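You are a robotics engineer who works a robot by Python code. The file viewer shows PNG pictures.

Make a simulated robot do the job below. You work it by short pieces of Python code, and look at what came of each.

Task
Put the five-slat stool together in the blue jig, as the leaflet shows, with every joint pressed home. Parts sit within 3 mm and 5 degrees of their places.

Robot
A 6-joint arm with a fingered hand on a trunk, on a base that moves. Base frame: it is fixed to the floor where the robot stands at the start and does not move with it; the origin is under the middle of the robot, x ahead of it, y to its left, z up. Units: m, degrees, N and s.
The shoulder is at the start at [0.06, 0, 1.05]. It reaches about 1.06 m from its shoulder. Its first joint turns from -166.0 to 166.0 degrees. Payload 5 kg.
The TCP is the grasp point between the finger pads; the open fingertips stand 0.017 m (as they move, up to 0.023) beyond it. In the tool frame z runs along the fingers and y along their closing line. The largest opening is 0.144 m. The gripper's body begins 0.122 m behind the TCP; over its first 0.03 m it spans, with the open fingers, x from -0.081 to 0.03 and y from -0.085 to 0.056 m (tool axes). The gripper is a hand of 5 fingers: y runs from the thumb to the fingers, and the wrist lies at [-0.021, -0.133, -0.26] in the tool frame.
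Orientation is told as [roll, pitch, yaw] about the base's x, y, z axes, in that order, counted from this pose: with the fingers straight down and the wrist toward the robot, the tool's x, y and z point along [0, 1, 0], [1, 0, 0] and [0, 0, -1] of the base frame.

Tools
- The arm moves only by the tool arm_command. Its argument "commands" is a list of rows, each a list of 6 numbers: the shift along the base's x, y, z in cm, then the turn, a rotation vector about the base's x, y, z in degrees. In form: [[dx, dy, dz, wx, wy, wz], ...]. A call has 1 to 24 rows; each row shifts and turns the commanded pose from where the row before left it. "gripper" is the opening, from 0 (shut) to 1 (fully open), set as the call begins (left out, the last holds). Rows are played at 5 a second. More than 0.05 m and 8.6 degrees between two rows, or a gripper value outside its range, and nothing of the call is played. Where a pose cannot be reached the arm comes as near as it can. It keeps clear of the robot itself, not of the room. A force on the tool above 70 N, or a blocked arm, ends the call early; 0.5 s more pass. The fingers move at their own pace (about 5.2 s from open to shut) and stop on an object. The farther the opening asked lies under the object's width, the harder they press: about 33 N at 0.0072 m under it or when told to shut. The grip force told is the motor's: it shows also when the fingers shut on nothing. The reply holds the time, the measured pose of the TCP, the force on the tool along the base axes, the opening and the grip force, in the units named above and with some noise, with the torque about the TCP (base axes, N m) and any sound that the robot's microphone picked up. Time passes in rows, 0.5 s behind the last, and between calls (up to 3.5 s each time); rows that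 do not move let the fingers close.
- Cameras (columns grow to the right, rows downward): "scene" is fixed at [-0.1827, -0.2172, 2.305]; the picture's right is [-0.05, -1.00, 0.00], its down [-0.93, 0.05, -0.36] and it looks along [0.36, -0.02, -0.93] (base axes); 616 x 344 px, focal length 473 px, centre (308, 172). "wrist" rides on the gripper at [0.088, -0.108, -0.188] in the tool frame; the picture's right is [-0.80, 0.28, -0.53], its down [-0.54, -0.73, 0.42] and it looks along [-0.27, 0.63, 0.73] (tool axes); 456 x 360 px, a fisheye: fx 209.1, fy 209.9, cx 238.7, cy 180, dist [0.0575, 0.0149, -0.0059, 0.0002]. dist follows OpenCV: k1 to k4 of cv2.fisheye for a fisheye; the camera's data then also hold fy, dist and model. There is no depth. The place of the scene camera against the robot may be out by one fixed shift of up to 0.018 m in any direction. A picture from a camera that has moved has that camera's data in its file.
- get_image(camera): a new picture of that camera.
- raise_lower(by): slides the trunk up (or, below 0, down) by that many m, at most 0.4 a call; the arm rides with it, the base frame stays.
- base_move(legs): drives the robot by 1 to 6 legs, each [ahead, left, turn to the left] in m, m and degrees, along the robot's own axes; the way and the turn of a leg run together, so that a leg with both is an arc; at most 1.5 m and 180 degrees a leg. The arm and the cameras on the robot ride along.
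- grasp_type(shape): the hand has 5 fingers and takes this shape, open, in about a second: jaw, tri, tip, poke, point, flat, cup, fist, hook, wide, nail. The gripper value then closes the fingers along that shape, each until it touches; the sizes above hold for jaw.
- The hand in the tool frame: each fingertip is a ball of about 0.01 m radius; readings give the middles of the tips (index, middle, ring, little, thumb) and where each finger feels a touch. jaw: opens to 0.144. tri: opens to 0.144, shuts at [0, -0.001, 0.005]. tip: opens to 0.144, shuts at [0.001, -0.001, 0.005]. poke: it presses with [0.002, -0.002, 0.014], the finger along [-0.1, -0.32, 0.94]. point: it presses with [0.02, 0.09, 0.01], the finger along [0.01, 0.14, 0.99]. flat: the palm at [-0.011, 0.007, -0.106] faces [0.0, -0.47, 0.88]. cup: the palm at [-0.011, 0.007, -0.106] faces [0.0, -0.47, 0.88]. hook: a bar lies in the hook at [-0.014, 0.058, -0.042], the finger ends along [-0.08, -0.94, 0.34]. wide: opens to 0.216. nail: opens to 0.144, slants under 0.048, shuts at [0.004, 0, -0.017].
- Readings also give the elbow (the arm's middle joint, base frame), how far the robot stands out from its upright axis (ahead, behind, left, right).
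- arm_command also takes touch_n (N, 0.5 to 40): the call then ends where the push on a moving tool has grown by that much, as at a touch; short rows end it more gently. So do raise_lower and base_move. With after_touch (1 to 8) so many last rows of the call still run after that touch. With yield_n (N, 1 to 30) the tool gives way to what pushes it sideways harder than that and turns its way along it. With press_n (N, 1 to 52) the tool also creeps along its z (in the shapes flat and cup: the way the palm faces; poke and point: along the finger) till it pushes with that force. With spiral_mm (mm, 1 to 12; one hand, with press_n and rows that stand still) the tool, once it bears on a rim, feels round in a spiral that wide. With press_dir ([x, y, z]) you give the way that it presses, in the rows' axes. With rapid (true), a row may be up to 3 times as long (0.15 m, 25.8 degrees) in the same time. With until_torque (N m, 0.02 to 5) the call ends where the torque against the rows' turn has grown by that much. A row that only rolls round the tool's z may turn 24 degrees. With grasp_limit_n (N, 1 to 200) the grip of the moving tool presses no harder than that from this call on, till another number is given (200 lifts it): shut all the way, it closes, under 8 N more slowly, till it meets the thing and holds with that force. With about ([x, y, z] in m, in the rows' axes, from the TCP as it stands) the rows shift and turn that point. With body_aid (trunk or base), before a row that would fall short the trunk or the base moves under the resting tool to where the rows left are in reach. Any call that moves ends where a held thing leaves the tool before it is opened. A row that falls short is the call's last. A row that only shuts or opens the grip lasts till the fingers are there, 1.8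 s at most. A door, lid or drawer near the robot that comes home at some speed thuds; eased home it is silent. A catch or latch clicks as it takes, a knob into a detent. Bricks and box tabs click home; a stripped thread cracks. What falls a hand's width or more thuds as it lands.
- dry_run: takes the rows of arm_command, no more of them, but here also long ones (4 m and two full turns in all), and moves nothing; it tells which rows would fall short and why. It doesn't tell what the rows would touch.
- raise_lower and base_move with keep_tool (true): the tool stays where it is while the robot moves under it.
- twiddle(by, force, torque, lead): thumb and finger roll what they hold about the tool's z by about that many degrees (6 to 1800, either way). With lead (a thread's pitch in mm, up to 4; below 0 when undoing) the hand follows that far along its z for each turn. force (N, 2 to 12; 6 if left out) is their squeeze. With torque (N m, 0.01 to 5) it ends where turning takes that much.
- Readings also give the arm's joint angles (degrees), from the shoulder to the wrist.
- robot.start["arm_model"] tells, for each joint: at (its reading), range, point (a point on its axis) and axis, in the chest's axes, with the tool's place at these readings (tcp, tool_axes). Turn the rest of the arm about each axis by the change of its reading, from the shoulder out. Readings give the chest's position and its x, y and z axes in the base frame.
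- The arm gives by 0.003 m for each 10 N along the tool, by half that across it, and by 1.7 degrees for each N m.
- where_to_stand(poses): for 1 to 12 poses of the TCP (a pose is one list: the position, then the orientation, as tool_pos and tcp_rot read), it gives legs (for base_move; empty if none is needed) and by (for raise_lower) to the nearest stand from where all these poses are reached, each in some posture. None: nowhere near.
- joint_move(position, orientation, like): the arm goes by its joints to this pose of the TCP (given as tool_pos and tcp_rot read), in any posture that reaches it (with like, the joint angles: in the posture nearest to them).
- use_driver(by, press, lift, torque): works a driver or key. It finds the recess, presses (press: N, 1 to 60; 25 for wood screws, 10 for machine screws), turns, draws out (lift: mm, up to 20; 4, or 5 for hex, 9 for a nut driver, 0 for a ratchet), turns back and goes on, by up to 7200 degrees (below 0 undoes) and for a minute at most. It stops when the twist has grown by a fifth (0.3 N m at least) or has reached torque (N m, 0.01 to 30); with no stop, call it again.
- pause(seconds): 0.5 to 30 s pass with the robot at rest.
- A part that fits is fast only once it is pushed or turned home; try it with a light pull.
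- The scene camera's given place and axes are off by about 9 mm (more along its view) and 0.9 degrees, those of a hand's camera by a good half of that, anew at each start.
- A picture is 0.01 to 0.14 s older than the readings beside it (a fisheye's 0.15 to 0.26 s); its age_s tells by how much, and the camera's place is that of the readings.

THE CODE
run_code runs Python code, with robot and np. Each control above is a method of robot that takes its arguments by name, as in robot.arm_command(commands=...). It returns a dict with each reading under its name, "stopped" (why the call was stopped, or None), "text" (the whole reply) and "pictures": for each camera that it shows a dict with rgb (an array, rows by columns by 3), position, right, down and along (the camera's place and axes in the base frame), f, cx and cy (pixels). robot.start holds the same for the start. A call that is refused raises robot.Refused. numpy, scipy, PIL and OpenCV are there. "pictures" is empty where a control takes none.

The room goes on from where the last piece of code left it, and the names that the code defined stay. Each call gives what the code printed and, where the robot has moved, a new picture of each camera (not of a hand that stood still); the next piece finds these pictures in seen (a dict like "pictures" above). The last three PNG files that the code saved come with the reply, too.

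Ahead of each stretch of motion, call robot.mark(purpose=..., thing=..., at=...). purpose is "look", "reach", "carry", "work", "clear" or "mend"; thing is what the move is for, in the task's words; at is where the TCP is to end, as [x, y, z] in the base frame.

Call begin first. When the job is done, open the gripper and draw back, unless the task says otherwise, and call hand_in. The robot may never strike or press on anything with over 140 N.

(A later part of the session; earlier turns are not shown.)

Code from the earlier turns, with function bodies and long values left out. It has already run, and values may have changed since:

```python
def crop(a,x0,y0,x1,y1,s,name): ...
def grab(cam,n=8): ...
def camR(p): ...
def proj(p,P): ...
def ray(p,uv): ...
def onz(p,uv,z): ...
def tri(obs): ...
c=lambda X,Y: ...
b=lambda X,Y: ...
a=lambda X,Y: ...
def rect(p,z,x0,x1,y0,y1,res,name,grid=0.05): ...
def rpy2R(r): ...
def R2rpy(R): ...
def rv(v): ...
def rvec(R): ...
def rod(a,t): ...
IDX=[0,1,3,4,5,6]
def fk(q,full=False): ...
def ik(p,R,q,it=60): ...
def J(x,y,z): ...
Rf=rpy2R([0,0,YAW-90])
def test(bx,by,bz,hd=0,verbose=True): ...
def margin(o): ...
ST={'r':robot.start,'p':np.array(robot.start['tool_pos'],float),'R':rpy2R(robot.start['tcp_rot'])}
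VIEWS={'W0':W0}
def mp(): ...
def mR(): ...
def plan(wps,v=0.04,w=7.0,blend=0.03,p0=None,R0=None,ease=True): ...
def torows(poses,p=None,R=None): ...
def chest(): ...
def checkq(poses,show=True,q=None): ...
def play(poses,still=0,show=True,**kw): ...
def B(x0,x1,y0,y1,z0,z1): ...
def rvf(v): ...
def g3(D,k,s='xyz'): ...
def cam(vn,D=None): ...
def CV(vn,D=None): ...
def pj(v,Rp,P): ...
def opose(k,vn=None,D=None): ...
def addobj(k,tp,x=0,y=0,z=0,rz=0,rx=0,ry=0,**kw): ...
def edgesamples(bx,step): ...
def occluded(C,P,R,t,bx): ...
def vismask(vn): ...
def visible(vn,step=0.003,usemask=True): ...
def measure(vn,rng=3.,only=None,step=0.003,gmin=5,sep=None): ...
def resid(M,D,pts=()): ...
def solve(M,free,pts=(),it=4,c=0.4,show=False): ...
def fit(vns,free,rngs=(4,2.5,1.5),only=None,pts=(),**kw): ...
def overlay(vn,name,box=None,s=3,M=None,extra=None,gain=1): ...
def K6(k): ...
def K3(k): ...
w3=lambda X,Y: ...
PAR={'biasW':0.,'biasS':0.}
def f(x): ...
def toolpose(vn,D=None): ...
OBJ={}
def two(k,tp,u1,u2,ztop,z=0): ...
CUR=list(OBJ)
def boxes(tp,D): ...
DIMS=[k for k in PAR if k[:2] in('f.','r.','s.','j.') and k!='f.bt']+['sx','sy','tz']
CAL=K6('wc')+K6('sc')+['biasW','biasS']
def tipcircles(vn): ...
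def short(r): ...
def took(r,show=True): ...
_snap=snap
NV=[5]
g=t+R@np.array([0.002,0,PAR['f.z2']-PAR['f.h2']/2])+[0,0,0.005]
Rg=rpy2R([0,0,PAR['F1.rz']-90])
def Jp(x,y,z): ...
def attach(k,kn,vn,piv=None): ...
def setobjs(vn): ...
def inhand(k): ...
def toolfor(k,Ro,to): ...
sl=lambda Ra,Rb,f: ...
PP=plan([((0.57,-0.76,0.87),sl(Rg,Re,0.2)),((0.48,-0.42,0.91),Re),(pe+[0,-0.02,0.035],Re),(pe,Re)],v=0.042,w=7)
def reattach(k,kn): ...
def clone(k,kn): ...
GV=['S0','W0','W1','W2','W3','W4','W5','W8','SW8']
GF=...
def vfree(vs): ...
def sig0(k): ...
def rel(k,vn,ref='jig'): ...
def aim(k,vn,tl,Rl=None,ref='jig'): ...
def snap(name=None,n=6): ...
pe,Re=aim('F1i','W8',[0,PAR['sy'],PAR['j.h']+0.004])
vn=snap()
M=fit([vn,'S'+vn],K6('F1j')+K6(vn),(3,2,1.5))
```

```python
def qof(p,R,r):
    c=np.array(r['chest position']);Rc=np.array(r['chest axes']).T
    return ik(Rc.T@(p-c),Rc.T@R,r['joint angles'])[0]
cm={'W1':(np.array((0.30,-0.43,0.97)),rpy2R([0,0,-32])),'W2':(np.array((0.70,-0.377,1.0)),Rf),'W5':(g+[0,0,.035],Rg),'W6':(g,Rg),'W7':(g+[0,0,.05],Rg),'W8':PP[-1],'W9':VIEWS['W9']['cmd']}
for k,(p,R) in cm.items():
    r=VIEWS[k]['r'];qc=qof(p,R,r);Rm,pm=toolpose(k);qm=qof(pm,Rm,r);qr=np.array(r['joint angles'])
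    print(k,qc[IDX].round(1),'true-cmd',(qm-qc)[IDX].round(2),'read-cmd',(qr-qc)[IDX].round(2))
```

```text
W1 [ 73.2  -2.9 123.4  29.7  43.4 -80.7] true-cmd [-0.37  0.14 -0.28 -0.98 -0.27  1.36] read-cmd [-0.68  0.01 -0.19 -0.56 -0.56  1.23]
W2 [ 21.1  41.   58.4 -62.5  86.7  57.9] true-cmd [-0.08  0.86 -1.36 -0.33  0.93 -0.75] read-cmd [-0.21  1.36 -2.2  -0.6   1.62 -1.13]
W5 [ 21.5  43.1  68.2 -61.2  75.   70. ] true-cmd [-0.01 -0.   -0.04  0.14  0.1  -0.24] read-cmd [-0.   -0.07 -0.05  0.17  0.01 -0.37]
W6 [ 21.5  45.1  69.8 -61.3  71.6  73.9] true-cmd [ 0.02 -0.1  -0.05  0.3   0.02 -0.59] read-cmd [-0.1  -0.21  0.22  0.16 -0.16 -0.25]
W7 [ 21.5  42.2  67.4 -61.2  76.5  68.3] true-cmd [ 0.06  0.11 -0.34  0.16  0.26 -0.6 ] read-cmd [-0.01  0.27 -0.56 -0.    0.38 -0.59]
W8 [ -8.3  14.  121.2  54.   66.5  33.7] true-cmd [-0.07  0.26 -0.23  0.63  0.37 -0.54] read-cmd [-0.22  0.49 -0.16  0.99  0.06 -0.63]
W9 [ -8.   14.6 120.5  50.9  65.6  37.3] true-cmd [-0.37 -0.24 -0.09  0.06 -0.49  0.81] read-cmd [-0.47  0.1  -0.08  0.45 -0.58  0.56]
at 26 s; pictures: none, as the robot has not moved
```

```python
RJ=opose('jig')[0]
e,_=rel('F1j','W9')
p1=ST['p']+RJ@np.array([-e[0],PAR['sy']-e[1],-0.001])
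p2=p1+[0,0,-0.008]
pe,Re=aim('F1j','W9',[0,PAR['sy'],PAR['j.pt']-0.002])
r=play([(p1,ST['R']),((p1+p2)/2,ST['R']),(p2,ST['R'])]+plan([(pe,Re)],v=0.005,p0=p2,ease=False),touch_n=8)
vn=snap()
reattach('F1j','F1k');setobjs(vn)
M=fit([vn,'S'+vn],K6('F1k')+K6(vn),(4,2,1.5))
print(rel('F1k',vn))
overlay(vn,'a.png',(130,30,290,180),7,M)
```

```text
clock: 27.9 | tool_pos: [0.4389, -0.098, 0.8231] | tcp_rot: [111.5, 89.0, 16.8] | contact_force: [-0.4, 0.3, 0.2] | torque: [0.06, -0.03, -0.06] | opening: 0.04 | finger_force: 33.2 | fingertips: [[0.0074, 0.0342, 0.0052], [-0.0165, 0.0336, 0.0063], [-0.0386, 0.0343, 0.0001], [-0.0603, 0.0322, -0.017], [-0.0009, -0.0276, 0.0044]] | touch: [[0.0082, 0.0263, 0.0048], [-0.0159, 0.0272, 0.0065], [-0.0391, 0.0259, 0.0005], -, [-0.001, -0.018, 0.0039]] | joint angles: [-8.1, 18.7, 0.0, 120.8, 55.2, 64.3, 32.0]
view W10 track err mm [1.1 1.8 3.4] deg [-0.02 -0.26 -0.02]
n 3528 med|r| 0.134
F1k.x -3.7±0.1; F1k.y 3.4±0.1; F1k.z 2.9±0.1; F1k.rx 0.24±0.10; F1k.ry 0.39±0.06; F1k.rz 0.02±0.06; W10.x -0.4±0.2; W10.y -0.0±0.2; W10.z 1.1±0.2; W10.rx -0.35±0.05; W10.ry 0.09±0.05; W10.rz -0.01±0.04
(array([-0.    ,  0.144 ,  0.0121]), array([ 0.095 , -0.1543, -0.1958]))
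at 28 s; pictures: scene, wrist, a.png
```

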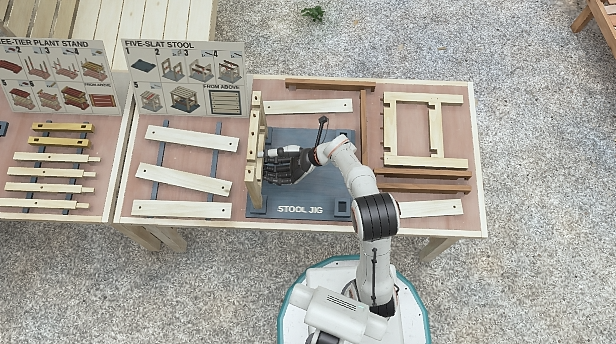

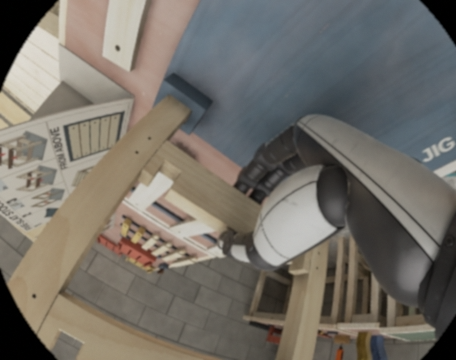

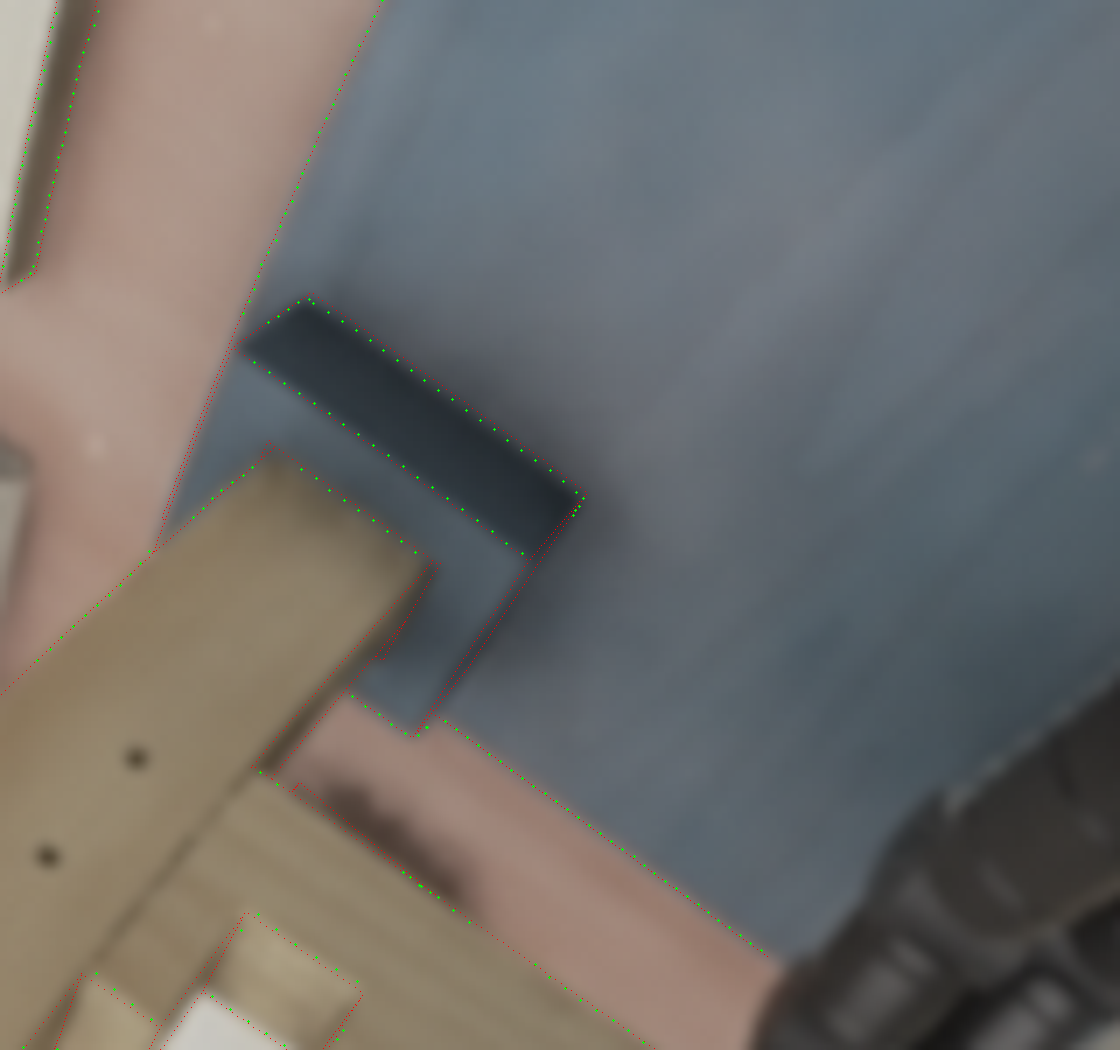

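```python
robot.mark(purpose='work',thing='first side frame',at=(mp()+[0,0,-0.002]).tolist())
r=play(plan([(ST['p']+[0,0,-0.007],None)],v=0.0015,ease=False),still=2,touch_n=30)
vn=snap()
reattach('F1k','F1l');setobjs(vn)
M=fit([vn,'S'+vn],K6('F1l')+K6(vn),(4,2,1.5))
print(rel('F1l',vn))
```

```text
clock: 29.4 | tool_pos: [0.4385, -0.0976, 0.8211] | tcp_rot: [142.1, 89.0, 47.1] | contact_force: [-1.0, 1.6, 13.3] | mean force: [-1.1, 1.63, 13.87] | torque: [0.23, 0.03, -0.02] | opening: 0.0399 | finger_force: 32.6 | fingertips: [[0.0088, 0.0312, 0.005], [-0.0143, 0.0311, 0.0046], [-0.0398, 0.0308, -0.0008], [-0.0603, 0.0322, -0.017], [-0.001, -0.0304, 0.0044]] | touch: [[0.008, 0.0243, 0.0054], [-0.0144, 0.0242, 0.0052], [-0.0395, 0.0225, 0.0004], -, [-0.0013, -0.0223, 0.0043]] | joint angles: [-8.0, 19.5, 0.0, 120.7, 55.8, 64.6, 31.1]
view W11 track err mm [0.7 1.9 8.1] deg [ 0.45 -0.02 -0.19]
n 3484 med|r| 0.127
F1l.x -4.0±0.1; F1l.y 0.2±0.1; F1l.z 2.9±0.1; F1l.rx -0.62±0.10; F1l.ry -0.05±0.06; F1l.rz -0.15±0.05; W11.x 0.4±0.2; W11.y -0.1±0.2; W11.z 0.4±0.2; W11.rx -0.20±0.05; W11.ry -0.05±0.05; W11.rz 0.09±0.04
(array([-0.    ,  0.144 ,  0.0123]), array([ 0.0871, -0.1612, -0.2226]))
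at 29 s; pictures: scene, wrist
```

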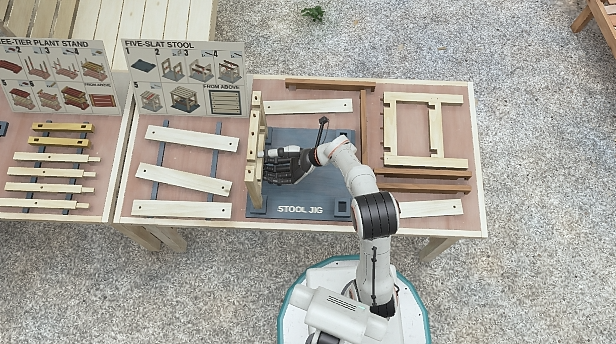

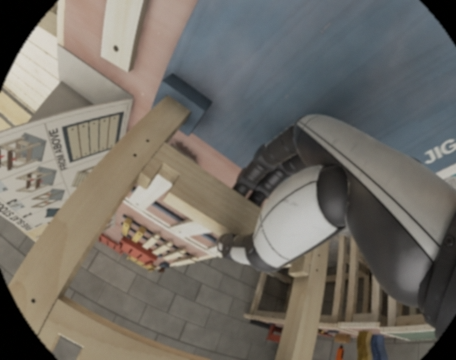

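```python
r=play(plan([(ST['p']+[0,0,-0.008],None)],v=0.002,ease=False),still=2,touch_n=20)
vn=snap()
reattach('F1l','F1m');setobjs(vn)
M=fit([vn,'S'+vn],K6('F1m')+K6(vn),(5,3,1.5))
print(rel('F1m',vn))
```

```text
clock: 30.9 | tool_pos: [0.4397, -0.0968, 0.8178] | tcp_rot: [139.6, 88.5, 44.6] | contact_force: [-1.6, 0.0, 23.4] | mean force: [-1.17, -0.65, 23.95] | torque: [0.3, -0.04, -0.01] | opening: 0.0383 | finger_force: 32.5 | fingertips: [[0.0072, 0.0282, 0.0031], [-0.0149, 0.028, 0.0041], [-0.0391, 0.0281, 0.0004], [-0.0603, 0.0322, -0.017], [-0.0016, -0.033, 0.0041]] | touch: [[0.0082, 0.0217, 0.0056], [-0.0148, 0.0203, 0.0037], [-0.0394, 0.0198, -0.0004], -, [-0.0015, -0.0251, 0.005]] | joint angles: [-7.9, 20.1, 0.0, 120.8, 56.7, 64.5, 29.8]
view W12 track err mm [ 1.7  2.1 12.6] deg [ 0.76 -0.39 -0.26]
n 3498 med|r| 0.133
F1m.x -4.5±0.1; F1m.y -2.8±0.1; F1m.z 3.4±0.1; F1m.rx -0.41±0.10; F1m.ry -0.06±0.06; F1m.rz 0.30±0.05; W12.x 0.1±0.2; W12.y -0.4±0.2; W12.z 0.6±0.2; W12.rx -0.24±0.05; W12.ry -0.05±0.05; W12.rz 0.13±0.04
(array([0.0002, 0.1443, 0.012 ]), array([-0.0238, -0.1989, -0.1914]))
at 31 s; pictures: scene, wrist
```

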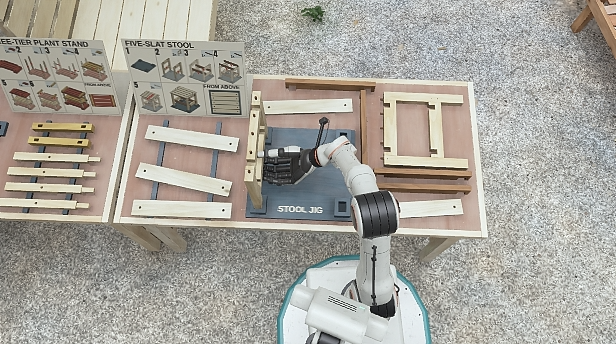

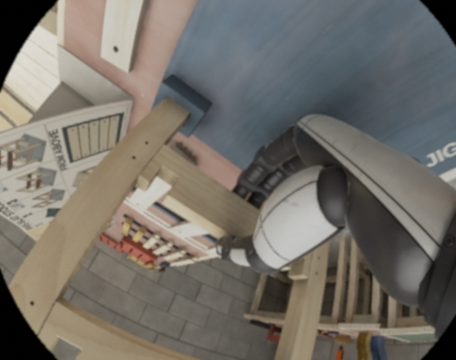

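```python
r=play(plan([(ST['p']+[0,0,0.021],None)],v=0.007,ease=False),still=2)
vn=snap()
reattach('F1m','F1n');setobjs(vn)
PAR['F1n.y']+=0.007
M=fit([vn,'S'+vn],K6('F1n')+K6(vn),(5,3,1.5))
print(rel('F1n',vn))
```

```text
clock: 32.0 | tool_pos: [0.4384, -0.0986, 0.8262] | tcp_rot: [86.1, 88.9, -8.8] | contact_force: [4.1, -0.4, -6.6] | mean force: [3.44, -0.18, -6.46] | torque: [-0.01, -0.29, 0.02] | opening: 0.0387 | finger_force: 32.9 | fingertips: [[0.0078, 0.0334, 0.0057], [-0.0153, 0.0326, 0.0047], [-0.0392, 0.0319, 0.0005], [-0.0603, 0.0322, -0.017], [0.0006, -0.028, 0.004]] | touch: [[0.009, 0.0263, 0.0043], [-0.0151, 0.0255, 0.0048], [-0.038, 0.0245, 0.0006], -, [-0.0005, -0.0198, 0.0041]] | joint angles: [-8.0, 18.0, 0.0, 120.8, 54.5, 64.1, 32.6]
view W13 track err mm [0.8 0.6 0.3] deg [-0.51 -0.44 -0.14]
n 3446 med|r| 0.13
F1n.x -3.4±0.1; F1n.y 2.4±0.1; F1n.z 3.6±0.1; F1n.rx 2.37±0.09; F1n.ry 0.12±0.06; F1n.rz 1.02±0.05; W13.x 0.5±0.2; W13.y -0.4±0.2; W13.z 0.9±0.2; W13.rx -0.15±0.05; W13.ry -0.01±0.05; W13.rz 0.07±0.04
(array([-0.0007,  0.1452,  0.0158]), array([ 1.1658,  0.7227, -0.2387]))
at 32 s; pictures: scene, wrist
```

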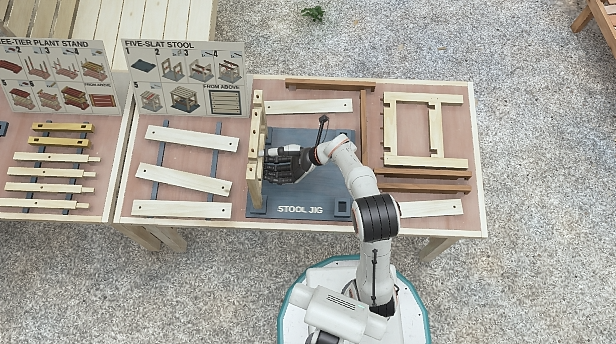

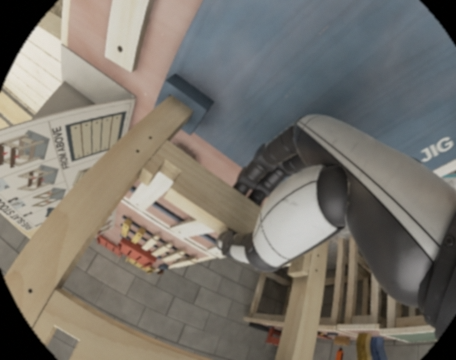

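```python
r=play(plan([(VIEWS['W10']['cmd'][0]+[0,0,-0.004],None)],v=0.005,ease=False),still=1)
vn=snap()
reattach('F1n','F1o');setobjs(vn)
M=fit([vn,'S'+vn],K6('F1o')+K6(vn),(5,3,1.5))
print(rel('F1o',vn))
crop(255*(VIEWS['W9']['rgb']/255)**0.6,220,100,340,210,9,'a.png')
crop(255*(VIEWS['SW9']['rgb']/255)**0.6,250,130,330,195,14,'b.png')
crop(255*(VIEWS['SW7']['rgb']/255)**0.8,435,75,500,140,14,'c.png')
```

```text
clock: 32.7 | tool_pos: [0.4377, -0.0981, 0.8214] | tcp_rot: [98.1, 88.8, 3.4] | contact_force: [-0.9, -0.2, 5.8] | torque: [-0.1, -0.21, 0.01] | opening: 0.0385 | finger_force: 33.4 | fingertips: [[0.008, 0.0315, 0.0046], [-0.0149, 0.0318, 0.0048], [-0.0392, 0.0311, -0.0007], [-0.0603, 0.0322, -0.017], [0.0001, -0.0299, 0.0041]] | touch: [[0.008, 0.0252, 0.0055], [-0.0141, 0.0236, 0.0049], [-0.0378, 0.0245, -0.0001], -, [0.0, -0.0206, 0.0046]] | joint angles: [-8.1, 18.9, 0.0, 120.8, 55.4, 63.9, 31.5]
view W14 track err mm [-0.2  1.6  6.2] deg [-0.19 -0.52  0.05]
n 3466 med|r| 0.136
F1o.x -3.8±0.1; F1o.y 1.7±0.1; F1o.z 3.6±0.1; F1o.rx -0.74±0.10; F1o.ry 0.11±0.06; F1o.rz -0.78±0.05; W14.x 0.8±0.2; W14.y 0.2±0.2; W14.z 0.6±0.2; W14.rx -0.39±0.05; W14.ry -0.07±0.05; W14.rz 0.02±0.05
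(array([-0.0002,  0.1455,  0.0121]), array([ 0.5292, -0.1993, -0.217 ]))
at 33 s; pictures: scene, wrist, a.png, b.png, c.png
```

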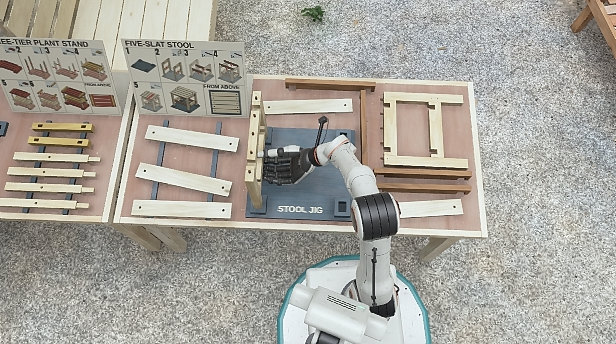

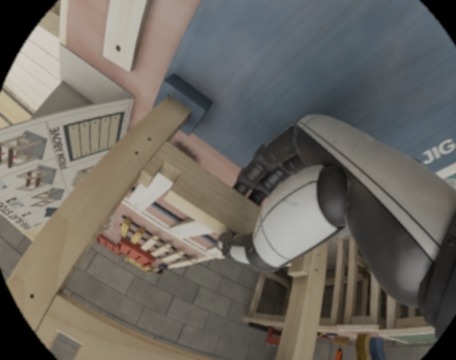

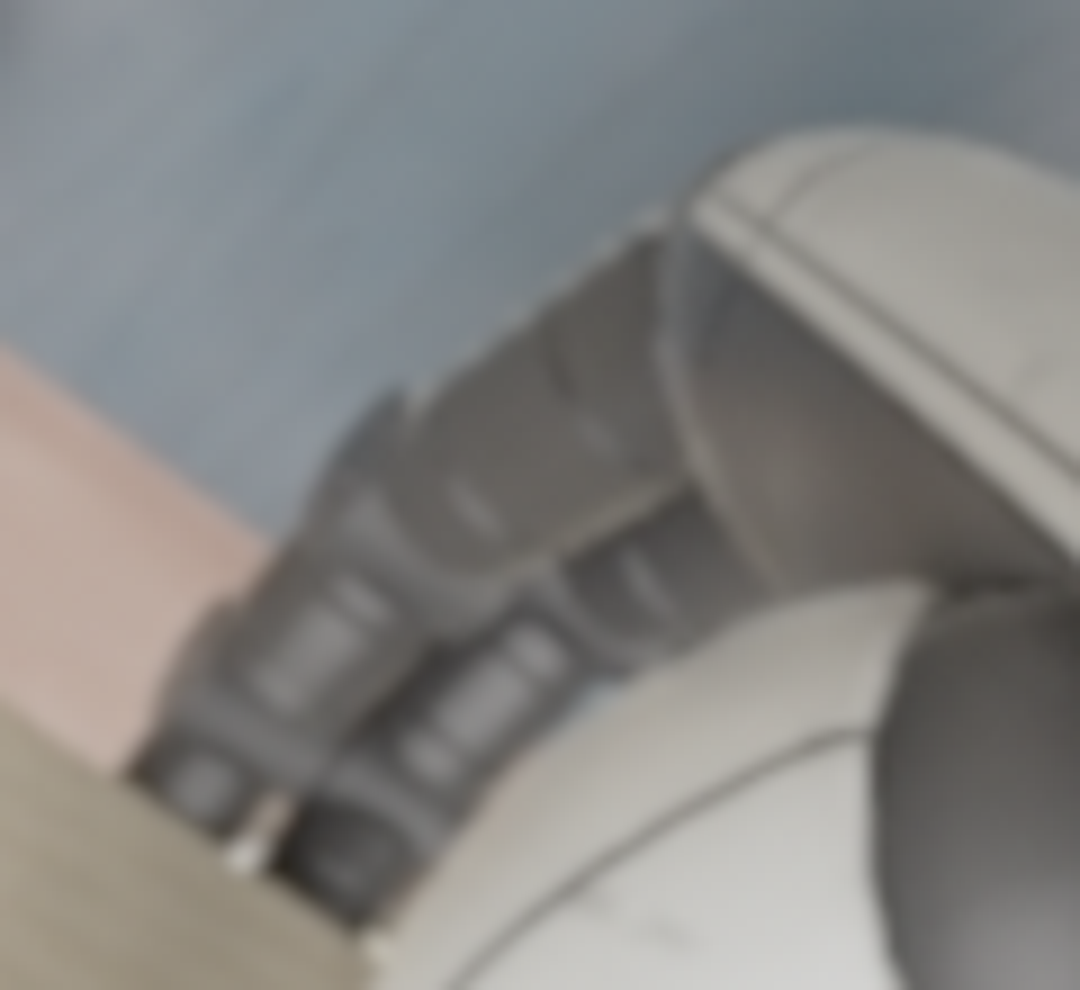

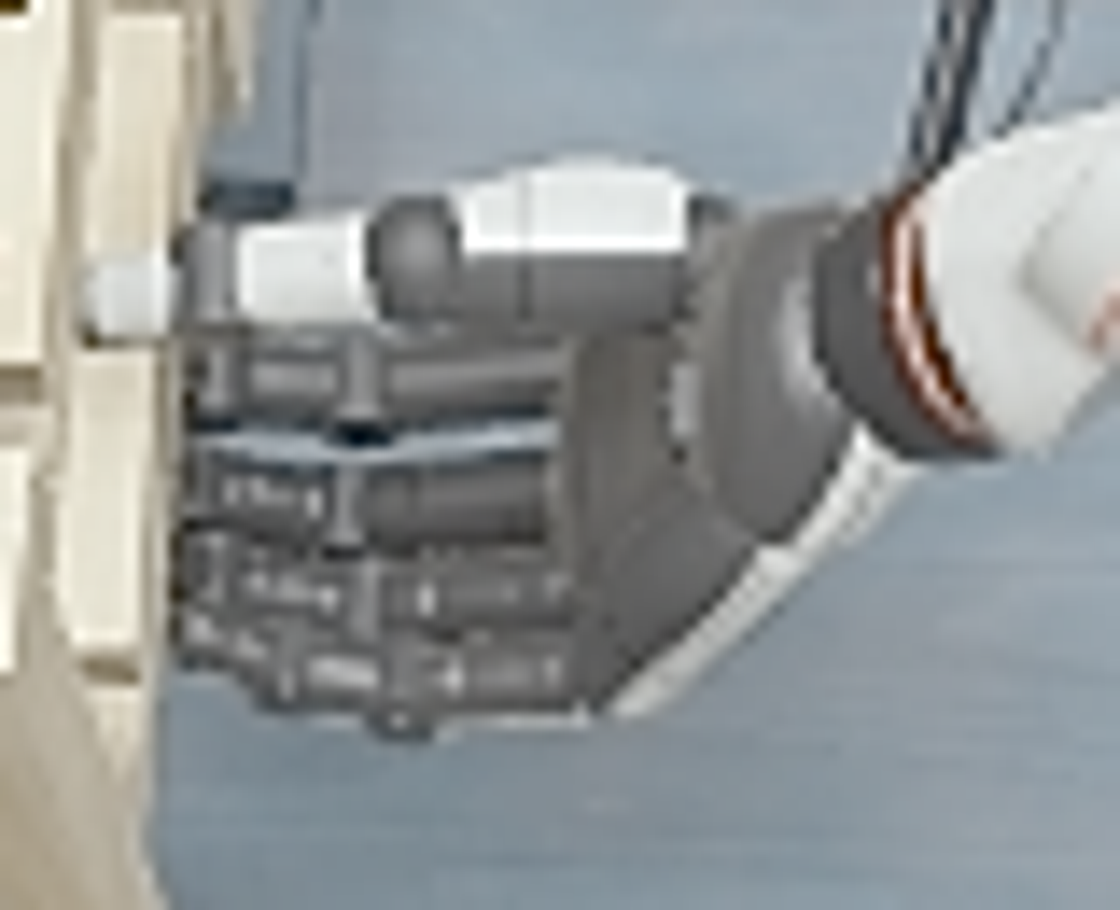

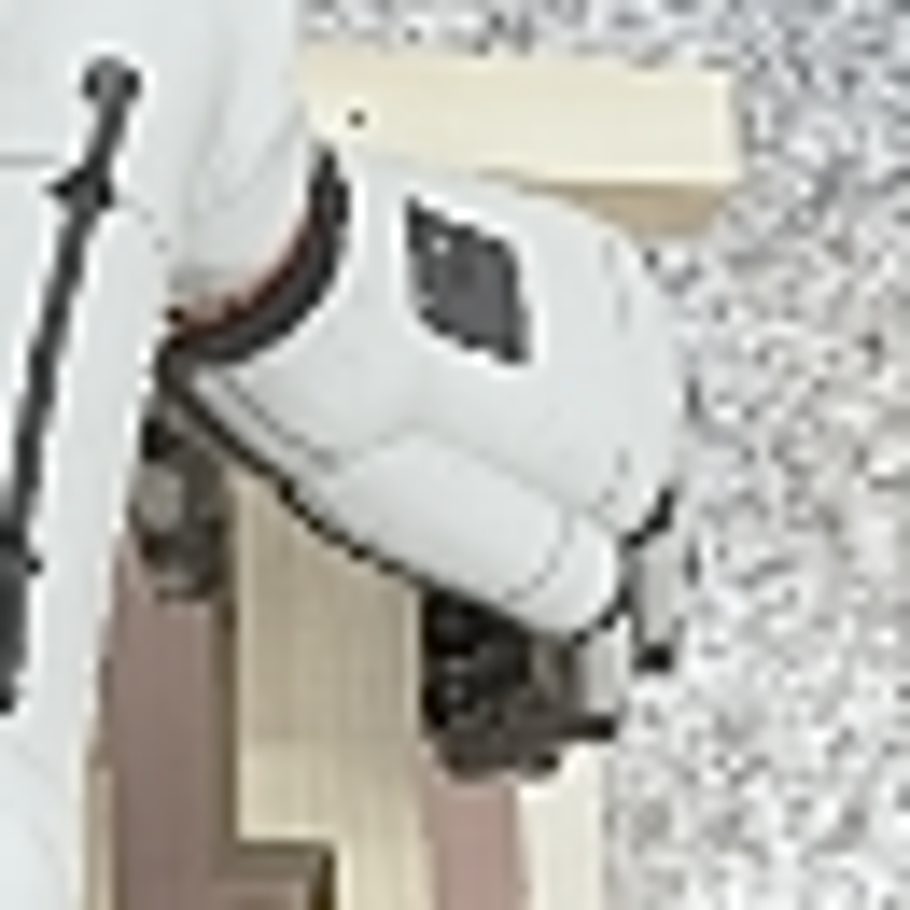

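```python
R,p=toolpose('W9')
for n,w,s in[('iPIP',(400,505),(358,380)),('iDIP',(255,690),(215,378)),('mPIP',(580,600),(348,500)),('mDIP',(400,760),(200,490))]:
    X,e=tri([(CV('W9'),(220+w[0]/9,100+w[1]/9)),(CV('SW9'),(250+s[0]/14,130+s[1]/14))]);print(n,R.T@(X-p),e)
for n,s,y in[('cam',(617,335),-0.111)]:
    v=CV('SW8');R,p=toolpose('W8');d=R.T@ray(v,(220+s[0]/6,60+s[1]/6));o=R.T@(v['position']-p);print(n,o+d*(y-o[1])/d[1])
```

```text
iPIP [ 0.0147  0.0545 -0.0495] [array([ 0.0535, -0.0108]), array([-0.0118, -0.0125])]
iDIP [ 0.0106  0.0469 -0.0157] [array([-0.3748,  0.0556]), array([0.0792, 0.1037])]
mPIP [-0.0141  0.0623 -0.0485] [array([-0.1916,  0.0465]), array([0.0499, 0.0439])]
mDIP [-0.0152  0.0552 -0.0127] [array([ 0.0614, -0.0111]), array([-0.0152, -0.017 ])]
cam [ 0.0923 -0.111  -0.2082]
at 33 s; pictures: none, as the robot has not moved
```

```python
def detach(k,kn,vn,ref='jig'):
    t,r=rel(k,vn,ref);addobj(kn,OBJ[k]['type'],*t,rz=r[2],rx=r[0],ry=r[1],par=ref);CUR[CUR.index(k)]=kn
detach('F1o','FL','W14')
pn=mp()+[0,0,0.0]
pb=pn+RJ@np.array([0,-0.06,0.005])
robot.mark(purpose='clear',thing='first side frame',at=pb.tolist())
r=play([],still=1,gripper=0.44)
if r['opening']>0.058:
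    play(plan([(pb,None)],v=0.03))
vn=snap()
M=fit([vn,'S'+vn],K6('FL')+K6(vn),(4,2,1.5))
overlay(vn,'a.png',(20,20,340,360),3.5,M)
```

```text
clock: 35.0 | tool_pos: [0.4381, -0.0978, 0.8218] | tcp_rot: [87.1, 88.5, -7.5] | contact_force: [0.7, 0.2, -0.1] | mean force: [-0.1, -0.1, -1.11] | torque: [-0.01, 0.02, 0.0] | opening: 0.0642 | finger_force: 0.0 | fingertips: [[0.0076, 0.0415, 0.0062], [-0.0155, 0.0421, 0.0044], [-0.0388, 0.0429, 0.0005], [-0.0612, 0.0442, -0.0163], [-0.0001, -0.0429, 0.0035]] | joint angles: [-8.3, 18.7, 0.0, 120.8, 55.2, 63.7, 31.8]
clock: 36.2 | tool_pos: [0.431, -0.158, 0.8267] | tcp_rot: [110.7, 89.2, 16.0] | contact_force: [-0.1, 0.8, 0.5] | torque: [-0.04, -0.01, 0.0] | opening: 0.0639 | finger_force: 0.1 | fingertips: [[0.0076, 0.0415, 0.0062], [-0.0155, 0.0421, 0.0044], [-0.0388, 0.0429, 0.0005], [-0.0612, 0.0442, -0.0163], [-0.0001, -0.0429, 0.0035]] | joint angles: [-0.4, 17.0, 0.0, 122.7, 48.5, 70.0, 27.9]
view W15 track err mm [-1.1  0.2  1.5] deg [-0.12 -0.16  0.06]
n 3399 med|r| 0.124
FL.x 0.4±0.3; FL.y 144.6±0.5; FL.z 12.1±0.2; FL.rx -0.03±0.12; FL.ry -0.18±0.07; FL.rz -0.30±0.08; W15.x 1.1±0.2; W15.y 1.4±0.2; W15.z 1.1±0.2; W15.rx -0.17±0.04; W15.ry -0.11±0.04; W15.rz 0.02±0.03
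at 36 s; pictures: scene, wrist, a.png
```

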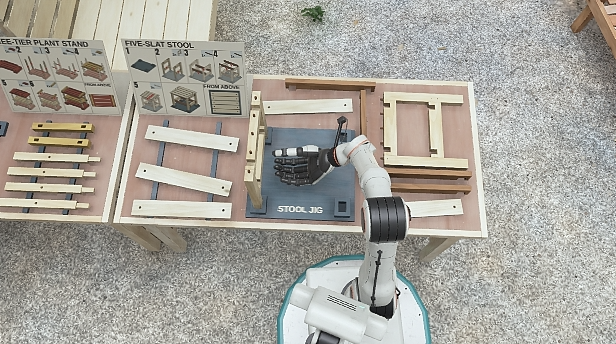

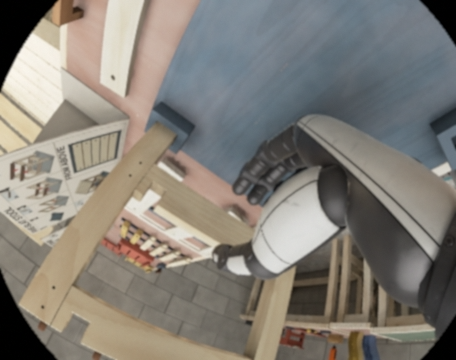

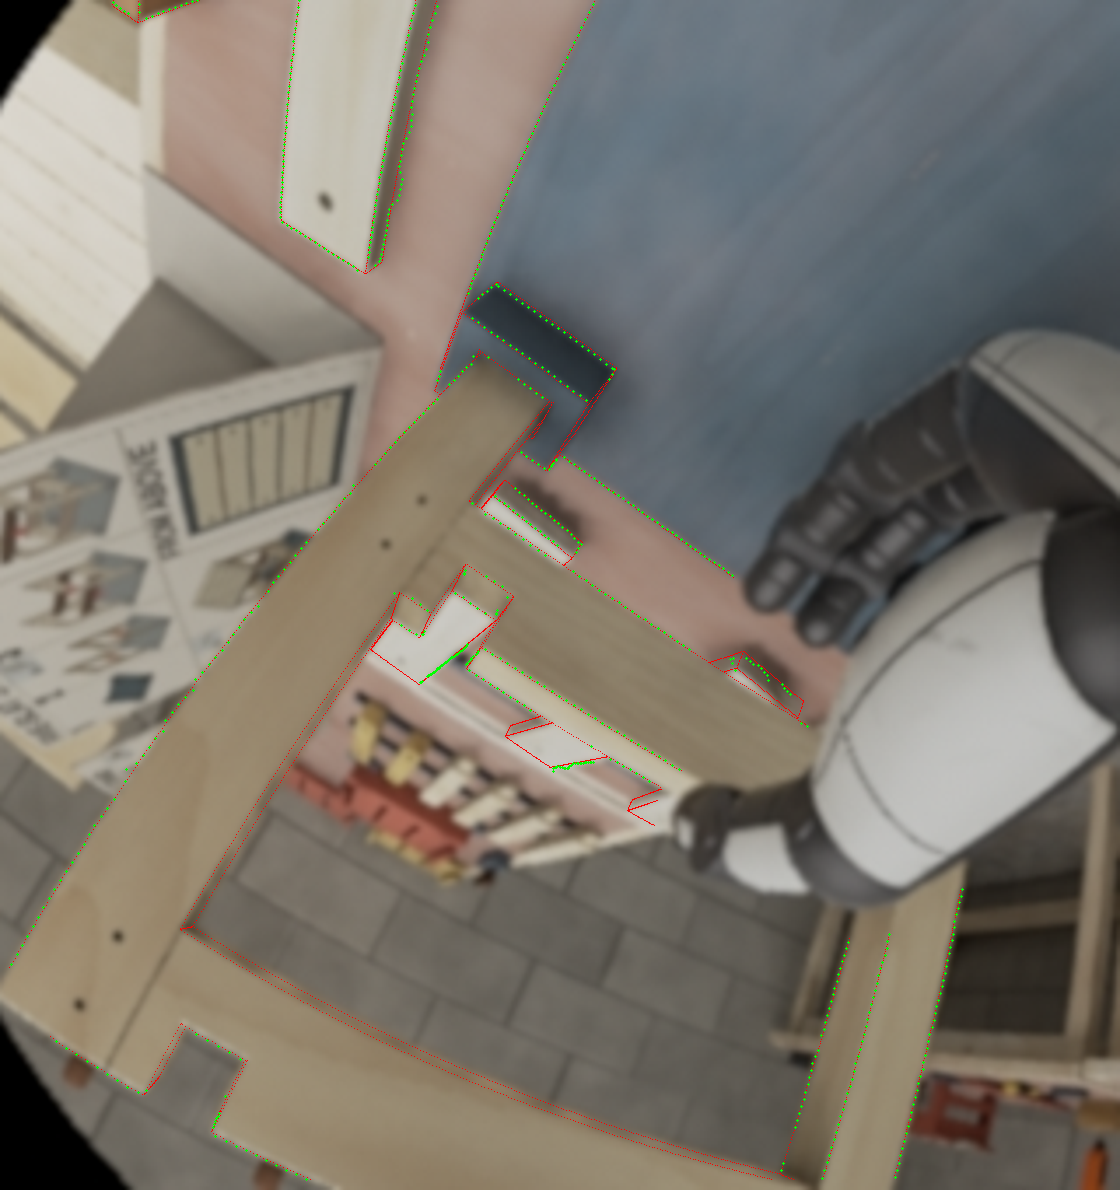

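```python
def handsph(op):
    h=op/2+0.01;S=[]
    def seg(a,b,r1,r2,n,nm):
        for f in np.linspace(0,1,n): S.append((*(np.array(a)*(1-f)+np.array(b)*f),r1*(1-f)+r2*f,nm))
    for x0,x1,dz in[(.009,.018,0),(-.016,-.012,0),(-.039,-.038,-.005),(-.06,-.066,-.02)]:
        t=(x0,h,.0055+dz);d=(x0*.8+x1*.2,h*.85+.026,-.014+dz);pp=(x0*.5+x1*.5,.45*h+.047,-.049+dz/2);m=(x1,.043,-.10)
        seg(t,d,.01,.011,3,0);seg(d,pp,.011,.013,4,1);seg(pp,m,.012,.015,5,1)
    t=(0,-h,.004);d=(0,-h*.85-.02,-.02);pp=(0,-.45*h-.042,-.06);m=(.003,-.04,-.10)
    seg(t,d,.0105,.013,3,0);seg(d,pp,.013,.016,4,2);seg(pp,m,.018,.027,4,2)
    for x0,x1 in[(.012,.002),(-.012,-.012),(-.036,-.03),(-.06,-.047)]: seg((x0,.035,-.108),(x1,-.045,-.145),.022,.03,6,3)
    seg((-.021,-.06,-.163),(-.021,-.133,-.26),.04,.05,6,4)
    seg((.01,-.07,-.18),(.09,-.113,-.2),.012,.012,7,5);seg((.085,-.112,-.19),(.093,-.118,-.207),.018,.02,2,5)
    return np.array(S)
NM=['tips','fingers','thumb','palm','wrist','cam','forearm','upper','held']
def sdf(P,R,t,bx):
    X=(P-t)@R;d=np.maximum(bx[None,:,0]-X[:,None],X[:,None]-bx[None,:,1])
    return (np.linalg.norm(np.maximum(d,0),axis=2)+np.minimum(d.max(2),0)).min(1)
def cboxes(k):
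    bx=boxes(OBJ[k]['type'],PAR)
    if OBJ[k]['type']=='frame': bx=np.vstack([bx,[B(x-.004,x+.004,-.004,.004,PAR['f.H'],PAR['f.H']+.011) for x in np.arange(-2,3)*.061]])
    return bx
def clear(poses,op,held=None,skip=(),sub=3,show=True,q=None,p0=None,R0=None,thr=0.03):
    G={k:(*opose(k),cboxes(k)) for k in CUR if OBJ[k].get('par')!='tool' and k not in skip}
    Rj,tj=opose('jig');G['table']=(Rj,tj,np.array([B(-.22,.41,-.68,1.8,-.1,0)]));G['leaflet']=(Rj,tj,np.array([B(.21,.40,.2,1.2,0,.27)]))
    c,Rc=chest();q=np.array(ST['r']['joint angles']) if q is None else q;HS=handsph(op)
    if held:
        bx=cboxes(held);I,F,A,_=edgesamples(bx,0.003);Rh,th=inhand(held);HP=(bx[I,0]+F*(bx[I,1]-bx[I,0]))@Rh.T+th
    pl,Rl=(ST['p'] if p0 is None else p0),(ST['R'] if R0 is None else R0);worst=1
    for i,(p,R) in enumerate(poses):
        best={};qp=q
        for f in (np.arange(sub)+1)/sub:
            pp=pl+(p-pl)*f;RR=sl(Rl,R,f);q,e=ik(Rc.T@(pp-c),Rc.T@RR,q);P=fk(q,True)[2]@Rc.T+c
            C=np.vstack([HS[:,:3]@RR.T+pp,np.linspace(P[5],P[4],8),np.linspace(P[4],P[3],3),np.linspace(P[3],P[1],6)])
            rad=np.r_[HS[:,3],np.linspace(.048,.06,8),[.07]*9];nm=np.r_[HS[:,4],[6]*11,[7]*6]
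            if held: C=np.vstack([C,HP@RR.T+pp]);rad=np.r_[rad,np.zeros(len(HP))];nm=np.r_[nm,[8]*len(HP)]
            for k,gq in G.items():
                d=sdf(C,*gq)-rad
                for grp in(nm<8,nm==8):
                    if grp.any():
                        j=np.where(grp)[0][d[grp].argmin()];key=(k,nm[j]==8)
                        if key not in best or d[j]<best[key][0]: best[key]=(d[j],NM[int(nm[j])]+'-'+k)
        b_=sorted(best.values());worst=min(worst,b_[0][0])
        if show: print(i,(Rj.T@(p-tj)).round(3),q[IDX].round(0),'dq%d'%np.abs(q-qp).max(),'IKERR %.3f'%e if e>1e-3 else '',' '.join('%s %.0f'%(n,d*1e3) for d,n in b_[:4] if d<thr or d==b_[0][0]))
        pl,Rl=p,R
    return worst,q
GV+=['W15','SW15'];GF+=K6('FL')
R,t=opose('F2b');g=t+R@np.array([0.002,0,PAR['f.z2']-PAR['f.h2']/2+0.002])+[0,0,0.004]
Rg=rv(RJ@np.array([-2,0,0]))@rpy2R([0,0,PAR['F2b.rz']-90]);print(g)
Ra=ST['R']
PP=plan([(Jp(0.02,-0.05,0.165),sl(Ra,Rg,0.1)),(g+[-0.01,0.05,0.10],sl(Ra,Rg,0.93)),(g+[0,0,0.035],Rg)],v=0.045,w=7.5,blend=0.05)
clear(PP,0.063)
```

```text
[ 0.5631 -0.7369  0.7186]
0 [0.005 0.062 0.13 ] [  2.  16. 122.  45.  71.  29.] dq3  fingers-jig 37
1 [0.01  0.024 0.142] [  6.  14. 121.  38.  74.  31.] dq7  fingers-jig 46
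2 [ 0.016 -0.018  0.155] [ 10.  12. 119.  30.  78.  33.] dq7  fingers-jig 61
3 [ 0.025 -0.059  0.162] [ 13.  12. 115.  22.  81.  35.] dq7  fingers-jig 74
4 [ 0.038 -0.096  0.159] [ 15.  12. 111.  14.  81.  39.] dq8  fingers-r3 68
5 [ 0.053 -0.134  0.155] [ 16.  13. 107.   6.  81.  43.] dq8  fingers-r3 57
6 [ 0.067 -0.171  0.15 ] [ 16.  14. 103.  -2.  81.  47.] dq7  tips-r3 50
7 [ 0.082 -0.208  0.145] [ 16.  15.  99. -10.  81.  51.] dq7  tips-r3 50
8 [ 0.096 -0.245  0.141] [ 16.  17.  95. -17.  81.  54.] dq7  tips-r3 56
9 [ 0.111 -0.282  0.136] [ 16.  19.  92. -25.  81.  57.] dq7  tips-F2b 72
10 [ 0.126 -0.319  0.131] [ 15.  22.  89. -33.  80.  61.] dq7  tips-F2b 72
11 [ 0.14  -0.357  0.127] [ 15.  24.  86. -41.  80.  64.] dq7  tips-F2b 76
12 [ 0.155 -0.394  0.122] [ 15.  27.  83. -49.  80.  68.] dq7  tips-F2b 77
13 [ 0.168 -0.429  0.112] [ 15.  31.  81. -56.  79.  72.] dq7  tips-F2b 67
14 [ 0.178 -0.458  0.086] [ 15.  34.  81. -61.  76.  77.] dq4  tips-F2b 44
15 [ 0.183 -0.476  0.063] [ 16.  37.  81. -63.  74.  80.] dq3  tips-F2b 24
16 [ 0.186 -0.484  0.052] [ 16.  39.  80. -65.  73.  82.] dq1  tips-F2b 18
at 36 s; pictures: none, as the robot has not moved
```

```python
robot.mark(purpose='reach',thing='second side frame',at=g.tolist())
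play(PP)
vn=snap()
M=fit([vn],K6(vn),(4,2,1.5))
overlay(vn,'a.png',(20,60,340,360),4,M,extra=tipcircles(vn))
print(toolpose(vn)[1]-ST['p'])
```

```text
clock: 40.2 | tool_pos: [0.5627, -0.7384, 0.754] | tcp_rot: [0.1, -1.9, -95.6] | contact_force: [0.0, 0.5, 0.0] | torque: [-0.09, -0.04, -0.02] | opening: 0.0639 | finger_force: 0.0 | fingertips: [[0.0076, 0.0415, 0.0062], [-0.0155, 0.0421, 0.0044], [-0.0388, 0.0429, 0.0005], [-0.0612, 0.0442, -0.0163], [-0.0001, -0.0429, 0.0035]] | joint angles: [16.1, 38.2, 0.0, 80.5, -64.7, 72.5, 81.5]
view W16 track err mm [-0.1 -0.9  0.8] deg [ 0.15 -0.03  0.17]
n 695 med|r| 0.083
W16.x -0.7±0.1; W16.y 0.9±0.1; W16.z 1.3±0.1; W16.rx 0.18±0.06; W16.ry 0.23±0.04; W16.rz -0.09±0.04
[-0.0008  0.      0.002 ]
at 40 s; pictures: scene, wrist, a.png
```

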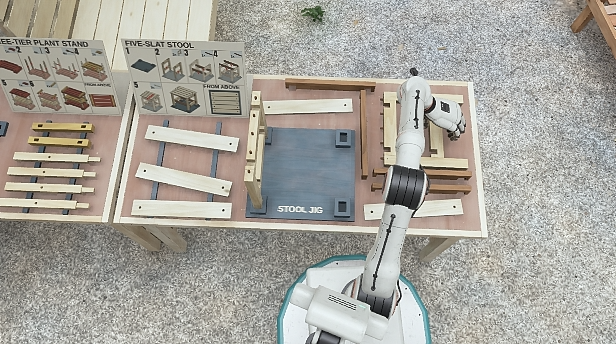

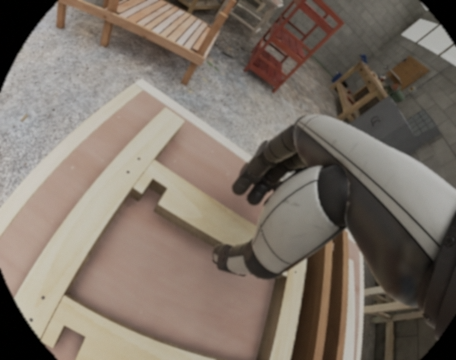

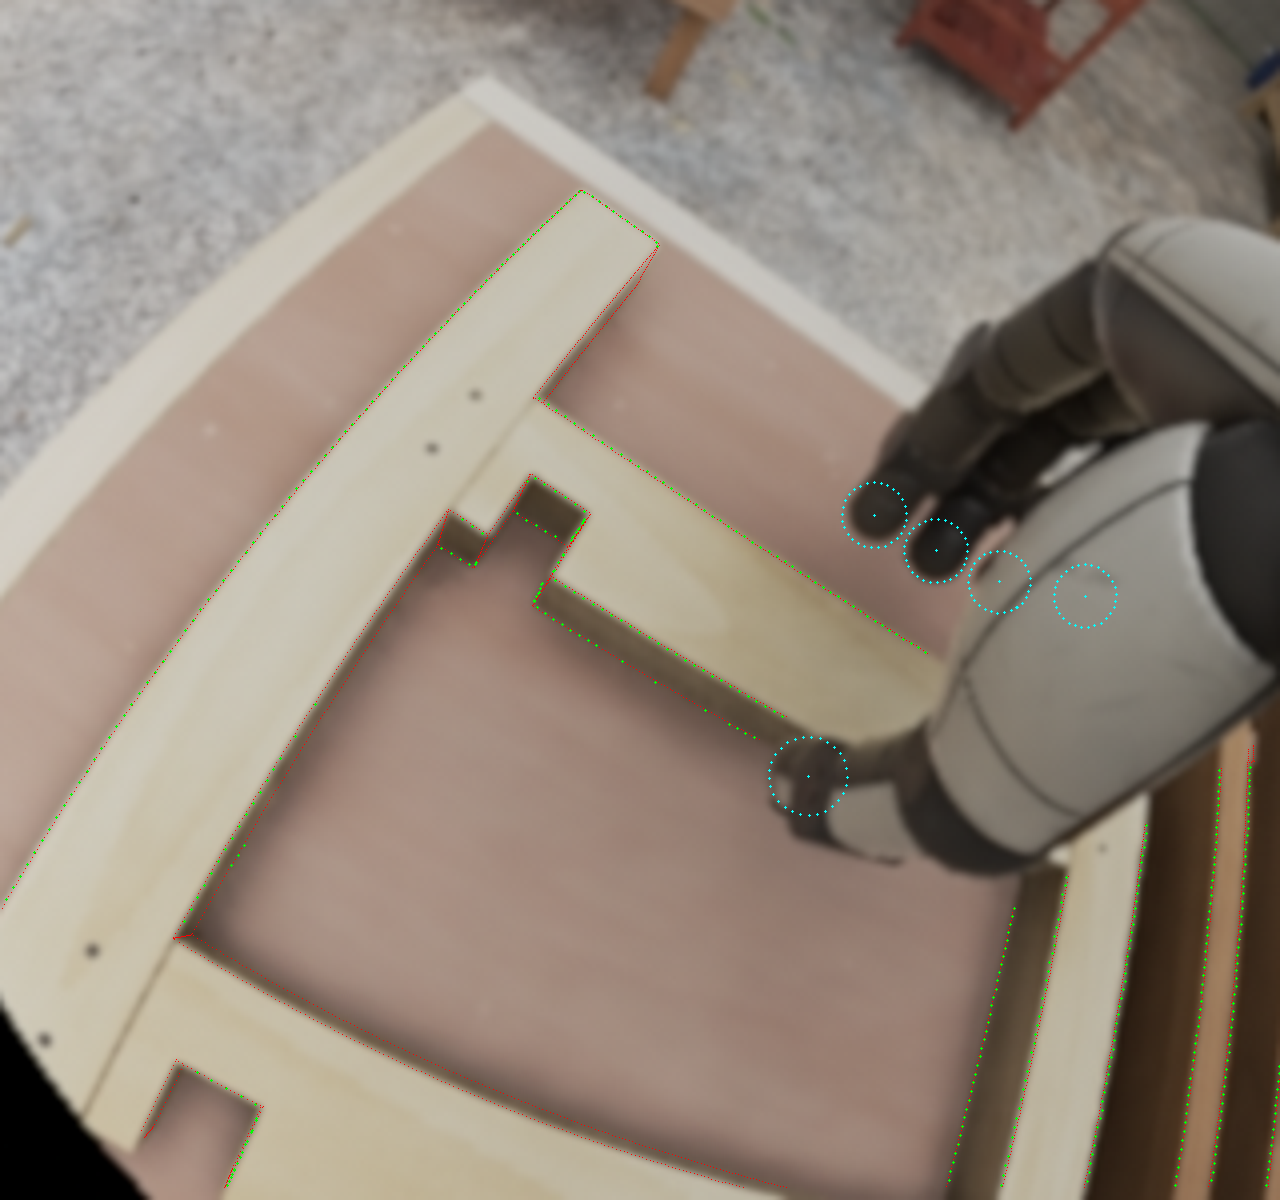

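```python
GV+=['W16']
r=play(plan([(g,Rg)],v=0.012,ease=False),touch_n=6)
if not r['stopped']:
    r=play([],still=1,gripper=0.0)
vn=snap()
attach('F2b','F2h',vn,piv=[0,0,0.108]);setobjs(vn)
M=fit([vn],K6('F2h'),(5,3,1.5),only=['F2h'])
pe,Re=toolfor('F2h',RJ,Jp(0,-PAR['sy'],0.037+0.016));print(pe,R2rpy(Re))
PP=plan([(g+[0,0,0.04],Rg)],v=0.02,ease=False);PP=[(g+[0,0,0.006],Rg)]+PP
PP+=plan([(g+[-0.01,0.03,0.13],sl(Rg,Re,0.2)),(pe+[0.005,-0.03,0.035],Re),(pe,Re)],v=0.04,w=7,p0=PP[-1][0])
clear(PP,0.045,'F2h')
pf,_=toolfor('F2h',RJ,Jp(0,-PAR['sy'],0.012))
clear([(pf,Re)],0.045,None,p0=pe,R0=Re,q=checkq(PP,False)[-1]);clear([(pf,Re)],0.06,None,p0=pe,R0=Re,q=checkq(PP,False)[-1])
```

```text
clock: 41.9 | tool_pos: [0.5627, -0.7376, 0.7199] | tcp_rot: [0.1, -1.9, -95.6] | contact_force: [-0.1, 0.6, -0.6] | torque: [0.02, 0.02, -0.01] | opening: 0.0639 | finger_force: 0.2 | fingertips: [[0.0076, 0.0415, 0.0062], [-0.0155, 0.0421, 0.0044], [-0.0388, 0.0429, 0.0005], [-0.0612, 0.0442, -0.0163], [-0.0001, -0.0429, 0.0035]] | joint angles: [16.1, 40.8, 0.0, 81.4, -65.2, 69.4, 85.5]
clock: 43.8 | tool_pos: [0.5627, -0.7372, 0.7199] | tcp_rot: [0.1, -2.1, -95.3] | contact_force: [1.3, -1.3, 1.1] | mean force: [0.0, -0.46, 0.28] | torque: [-0.07, 0.05, 0.21] | opening: 0.0418 | finger_force: 33.0 | fingertips: [[0.0079, 0.0324, 0.0048], [-0.0161, 0.0327, 0.005], [-0.0376, 0.0324, 0.0], [-0.061, 0.031, -0.0165], [0.0, -0.0276, 0.003]] | touch: [[0.0084, 0.0259, 0.0046], [-0.0159, 0.0251, 0.0057], [-0.0392, 0.0249, 0.0001], -, [0.0003, -0.0215, 0.0043]] | joint angles: [16.0, 40.7, 0.0, 81.7, -65.3, 69.1, 85.7]
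view W17 track err mm [-0.4 -0.2  1.4] deg [-0.13 -0.01  0.47]
n 448 med|r| 0.075
F2h.x -2.1±0.1; F2h.y 2.3±0.1; F2h.z 5.1±0.1; F2h.rx -0.02±0.10; F2h.ry -0.01±0.05; F2h.rz -0.13±0.04
[ 0.411  -0.3868  0.8653] [  9.2725  87.8596 -86.0457]
0 [ 0.186 -0.484  0.023] [ 16.  40.  81. -65.  70.  85.] dq0  held-table 1 tips-table 3 held-r2 18
1 [ 0.186 -0.484  0.037] [ 16.  39.  81. -65.  71.  83.] dq1  held-table 9 tips-table 12 held-r2 18
2 [ 0.186 -0.484  0.057] [ 16.  38.  80. -65.  73.  81.] dq2  held-r2 18 held-table 25 tips-table 28
3 [ 0.183 -0.479  0.072] [ 17.  36.  79. -61.  74.  77.] dq4  held-r2 16
4 [ 0.179 -0.469  0.103] [ 19.  34.  77. -54.  77.  68.] dq8  held-r2 18
5 [ 0.174 -0.457  0.136] [ 21.  32.  74. -47.  82.  59.] dq9  held-r2 31
6 [ 0.162 -0.436  0.15 ] [ 22.  30.  74. -41.  85.  53.] dq6  held-r2 44
7 [ 0.146 -0.41   0.155] [ 23.  28.  77. -34.  87.  49.] dq6  held-r2 40
8 [ 0.131 -0.384  0.16 ] [ 25.  26.  79. -28.  88.  46.] dq6  held-r2 35
9 [ 0.115 -0.357  0.165] [ 26.  24.  83. -22.  90.  42.] dq6  held-r2 31
10 [ 0.1   -0.331  0.17 ] [ 27.  22.  86. -16.  91.  38.] dq5  held-r1 29
11 [ 0.084 -0.305  0.175] [ 28.  20.  90. -11.  93.  34.] dq5  held-r1 28
12 [ 0.069 -0.279  0.18 ] [29. 19. 94. -5. 95. 31.] dq5  held-r1 28
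13 [ 0.053 -0.252  0.185] [30. 18. 98. -0. 96. 27.] dq5  held-r1 28
14 [ 0.038 -0.226  0.19 ] [ 31.  17. 102.   5.  98.  23.] dq4  held-r1 32
15 [ 0.022 -0.2    0.194] [ 31.  16. 107.  10. 100.  19.] dq4  held-r3 34
16 [ 0.009 -0.174  0.19 ] [ 30.  15. 111.  14. 100.  16.] dq4  held-r3 38
17 [ 0.004 -0.158  0.173] [ 29.  16. 114.  17.  96.  16.] dq3  held-jig 26
18 [ 0.002 -0.149  0.163] [ 28.  16. 115.  19.  94.  16.] dq1  held-jig 16
0 [ 0.002 -0.149  0.122] [ 28.  20. 117.  21.  90.  14.] dq4  fingers-r3 8 fingers-r1 19 fingers-r2 22
0 [ 0.002 -0.149  0.122] [ 28.  20. 117.  21.  90.  14.] dq4  fingers-r3 5 fingers-r1 17 fingers-r2 21
at 44 s; pictures: scene, wrist
```

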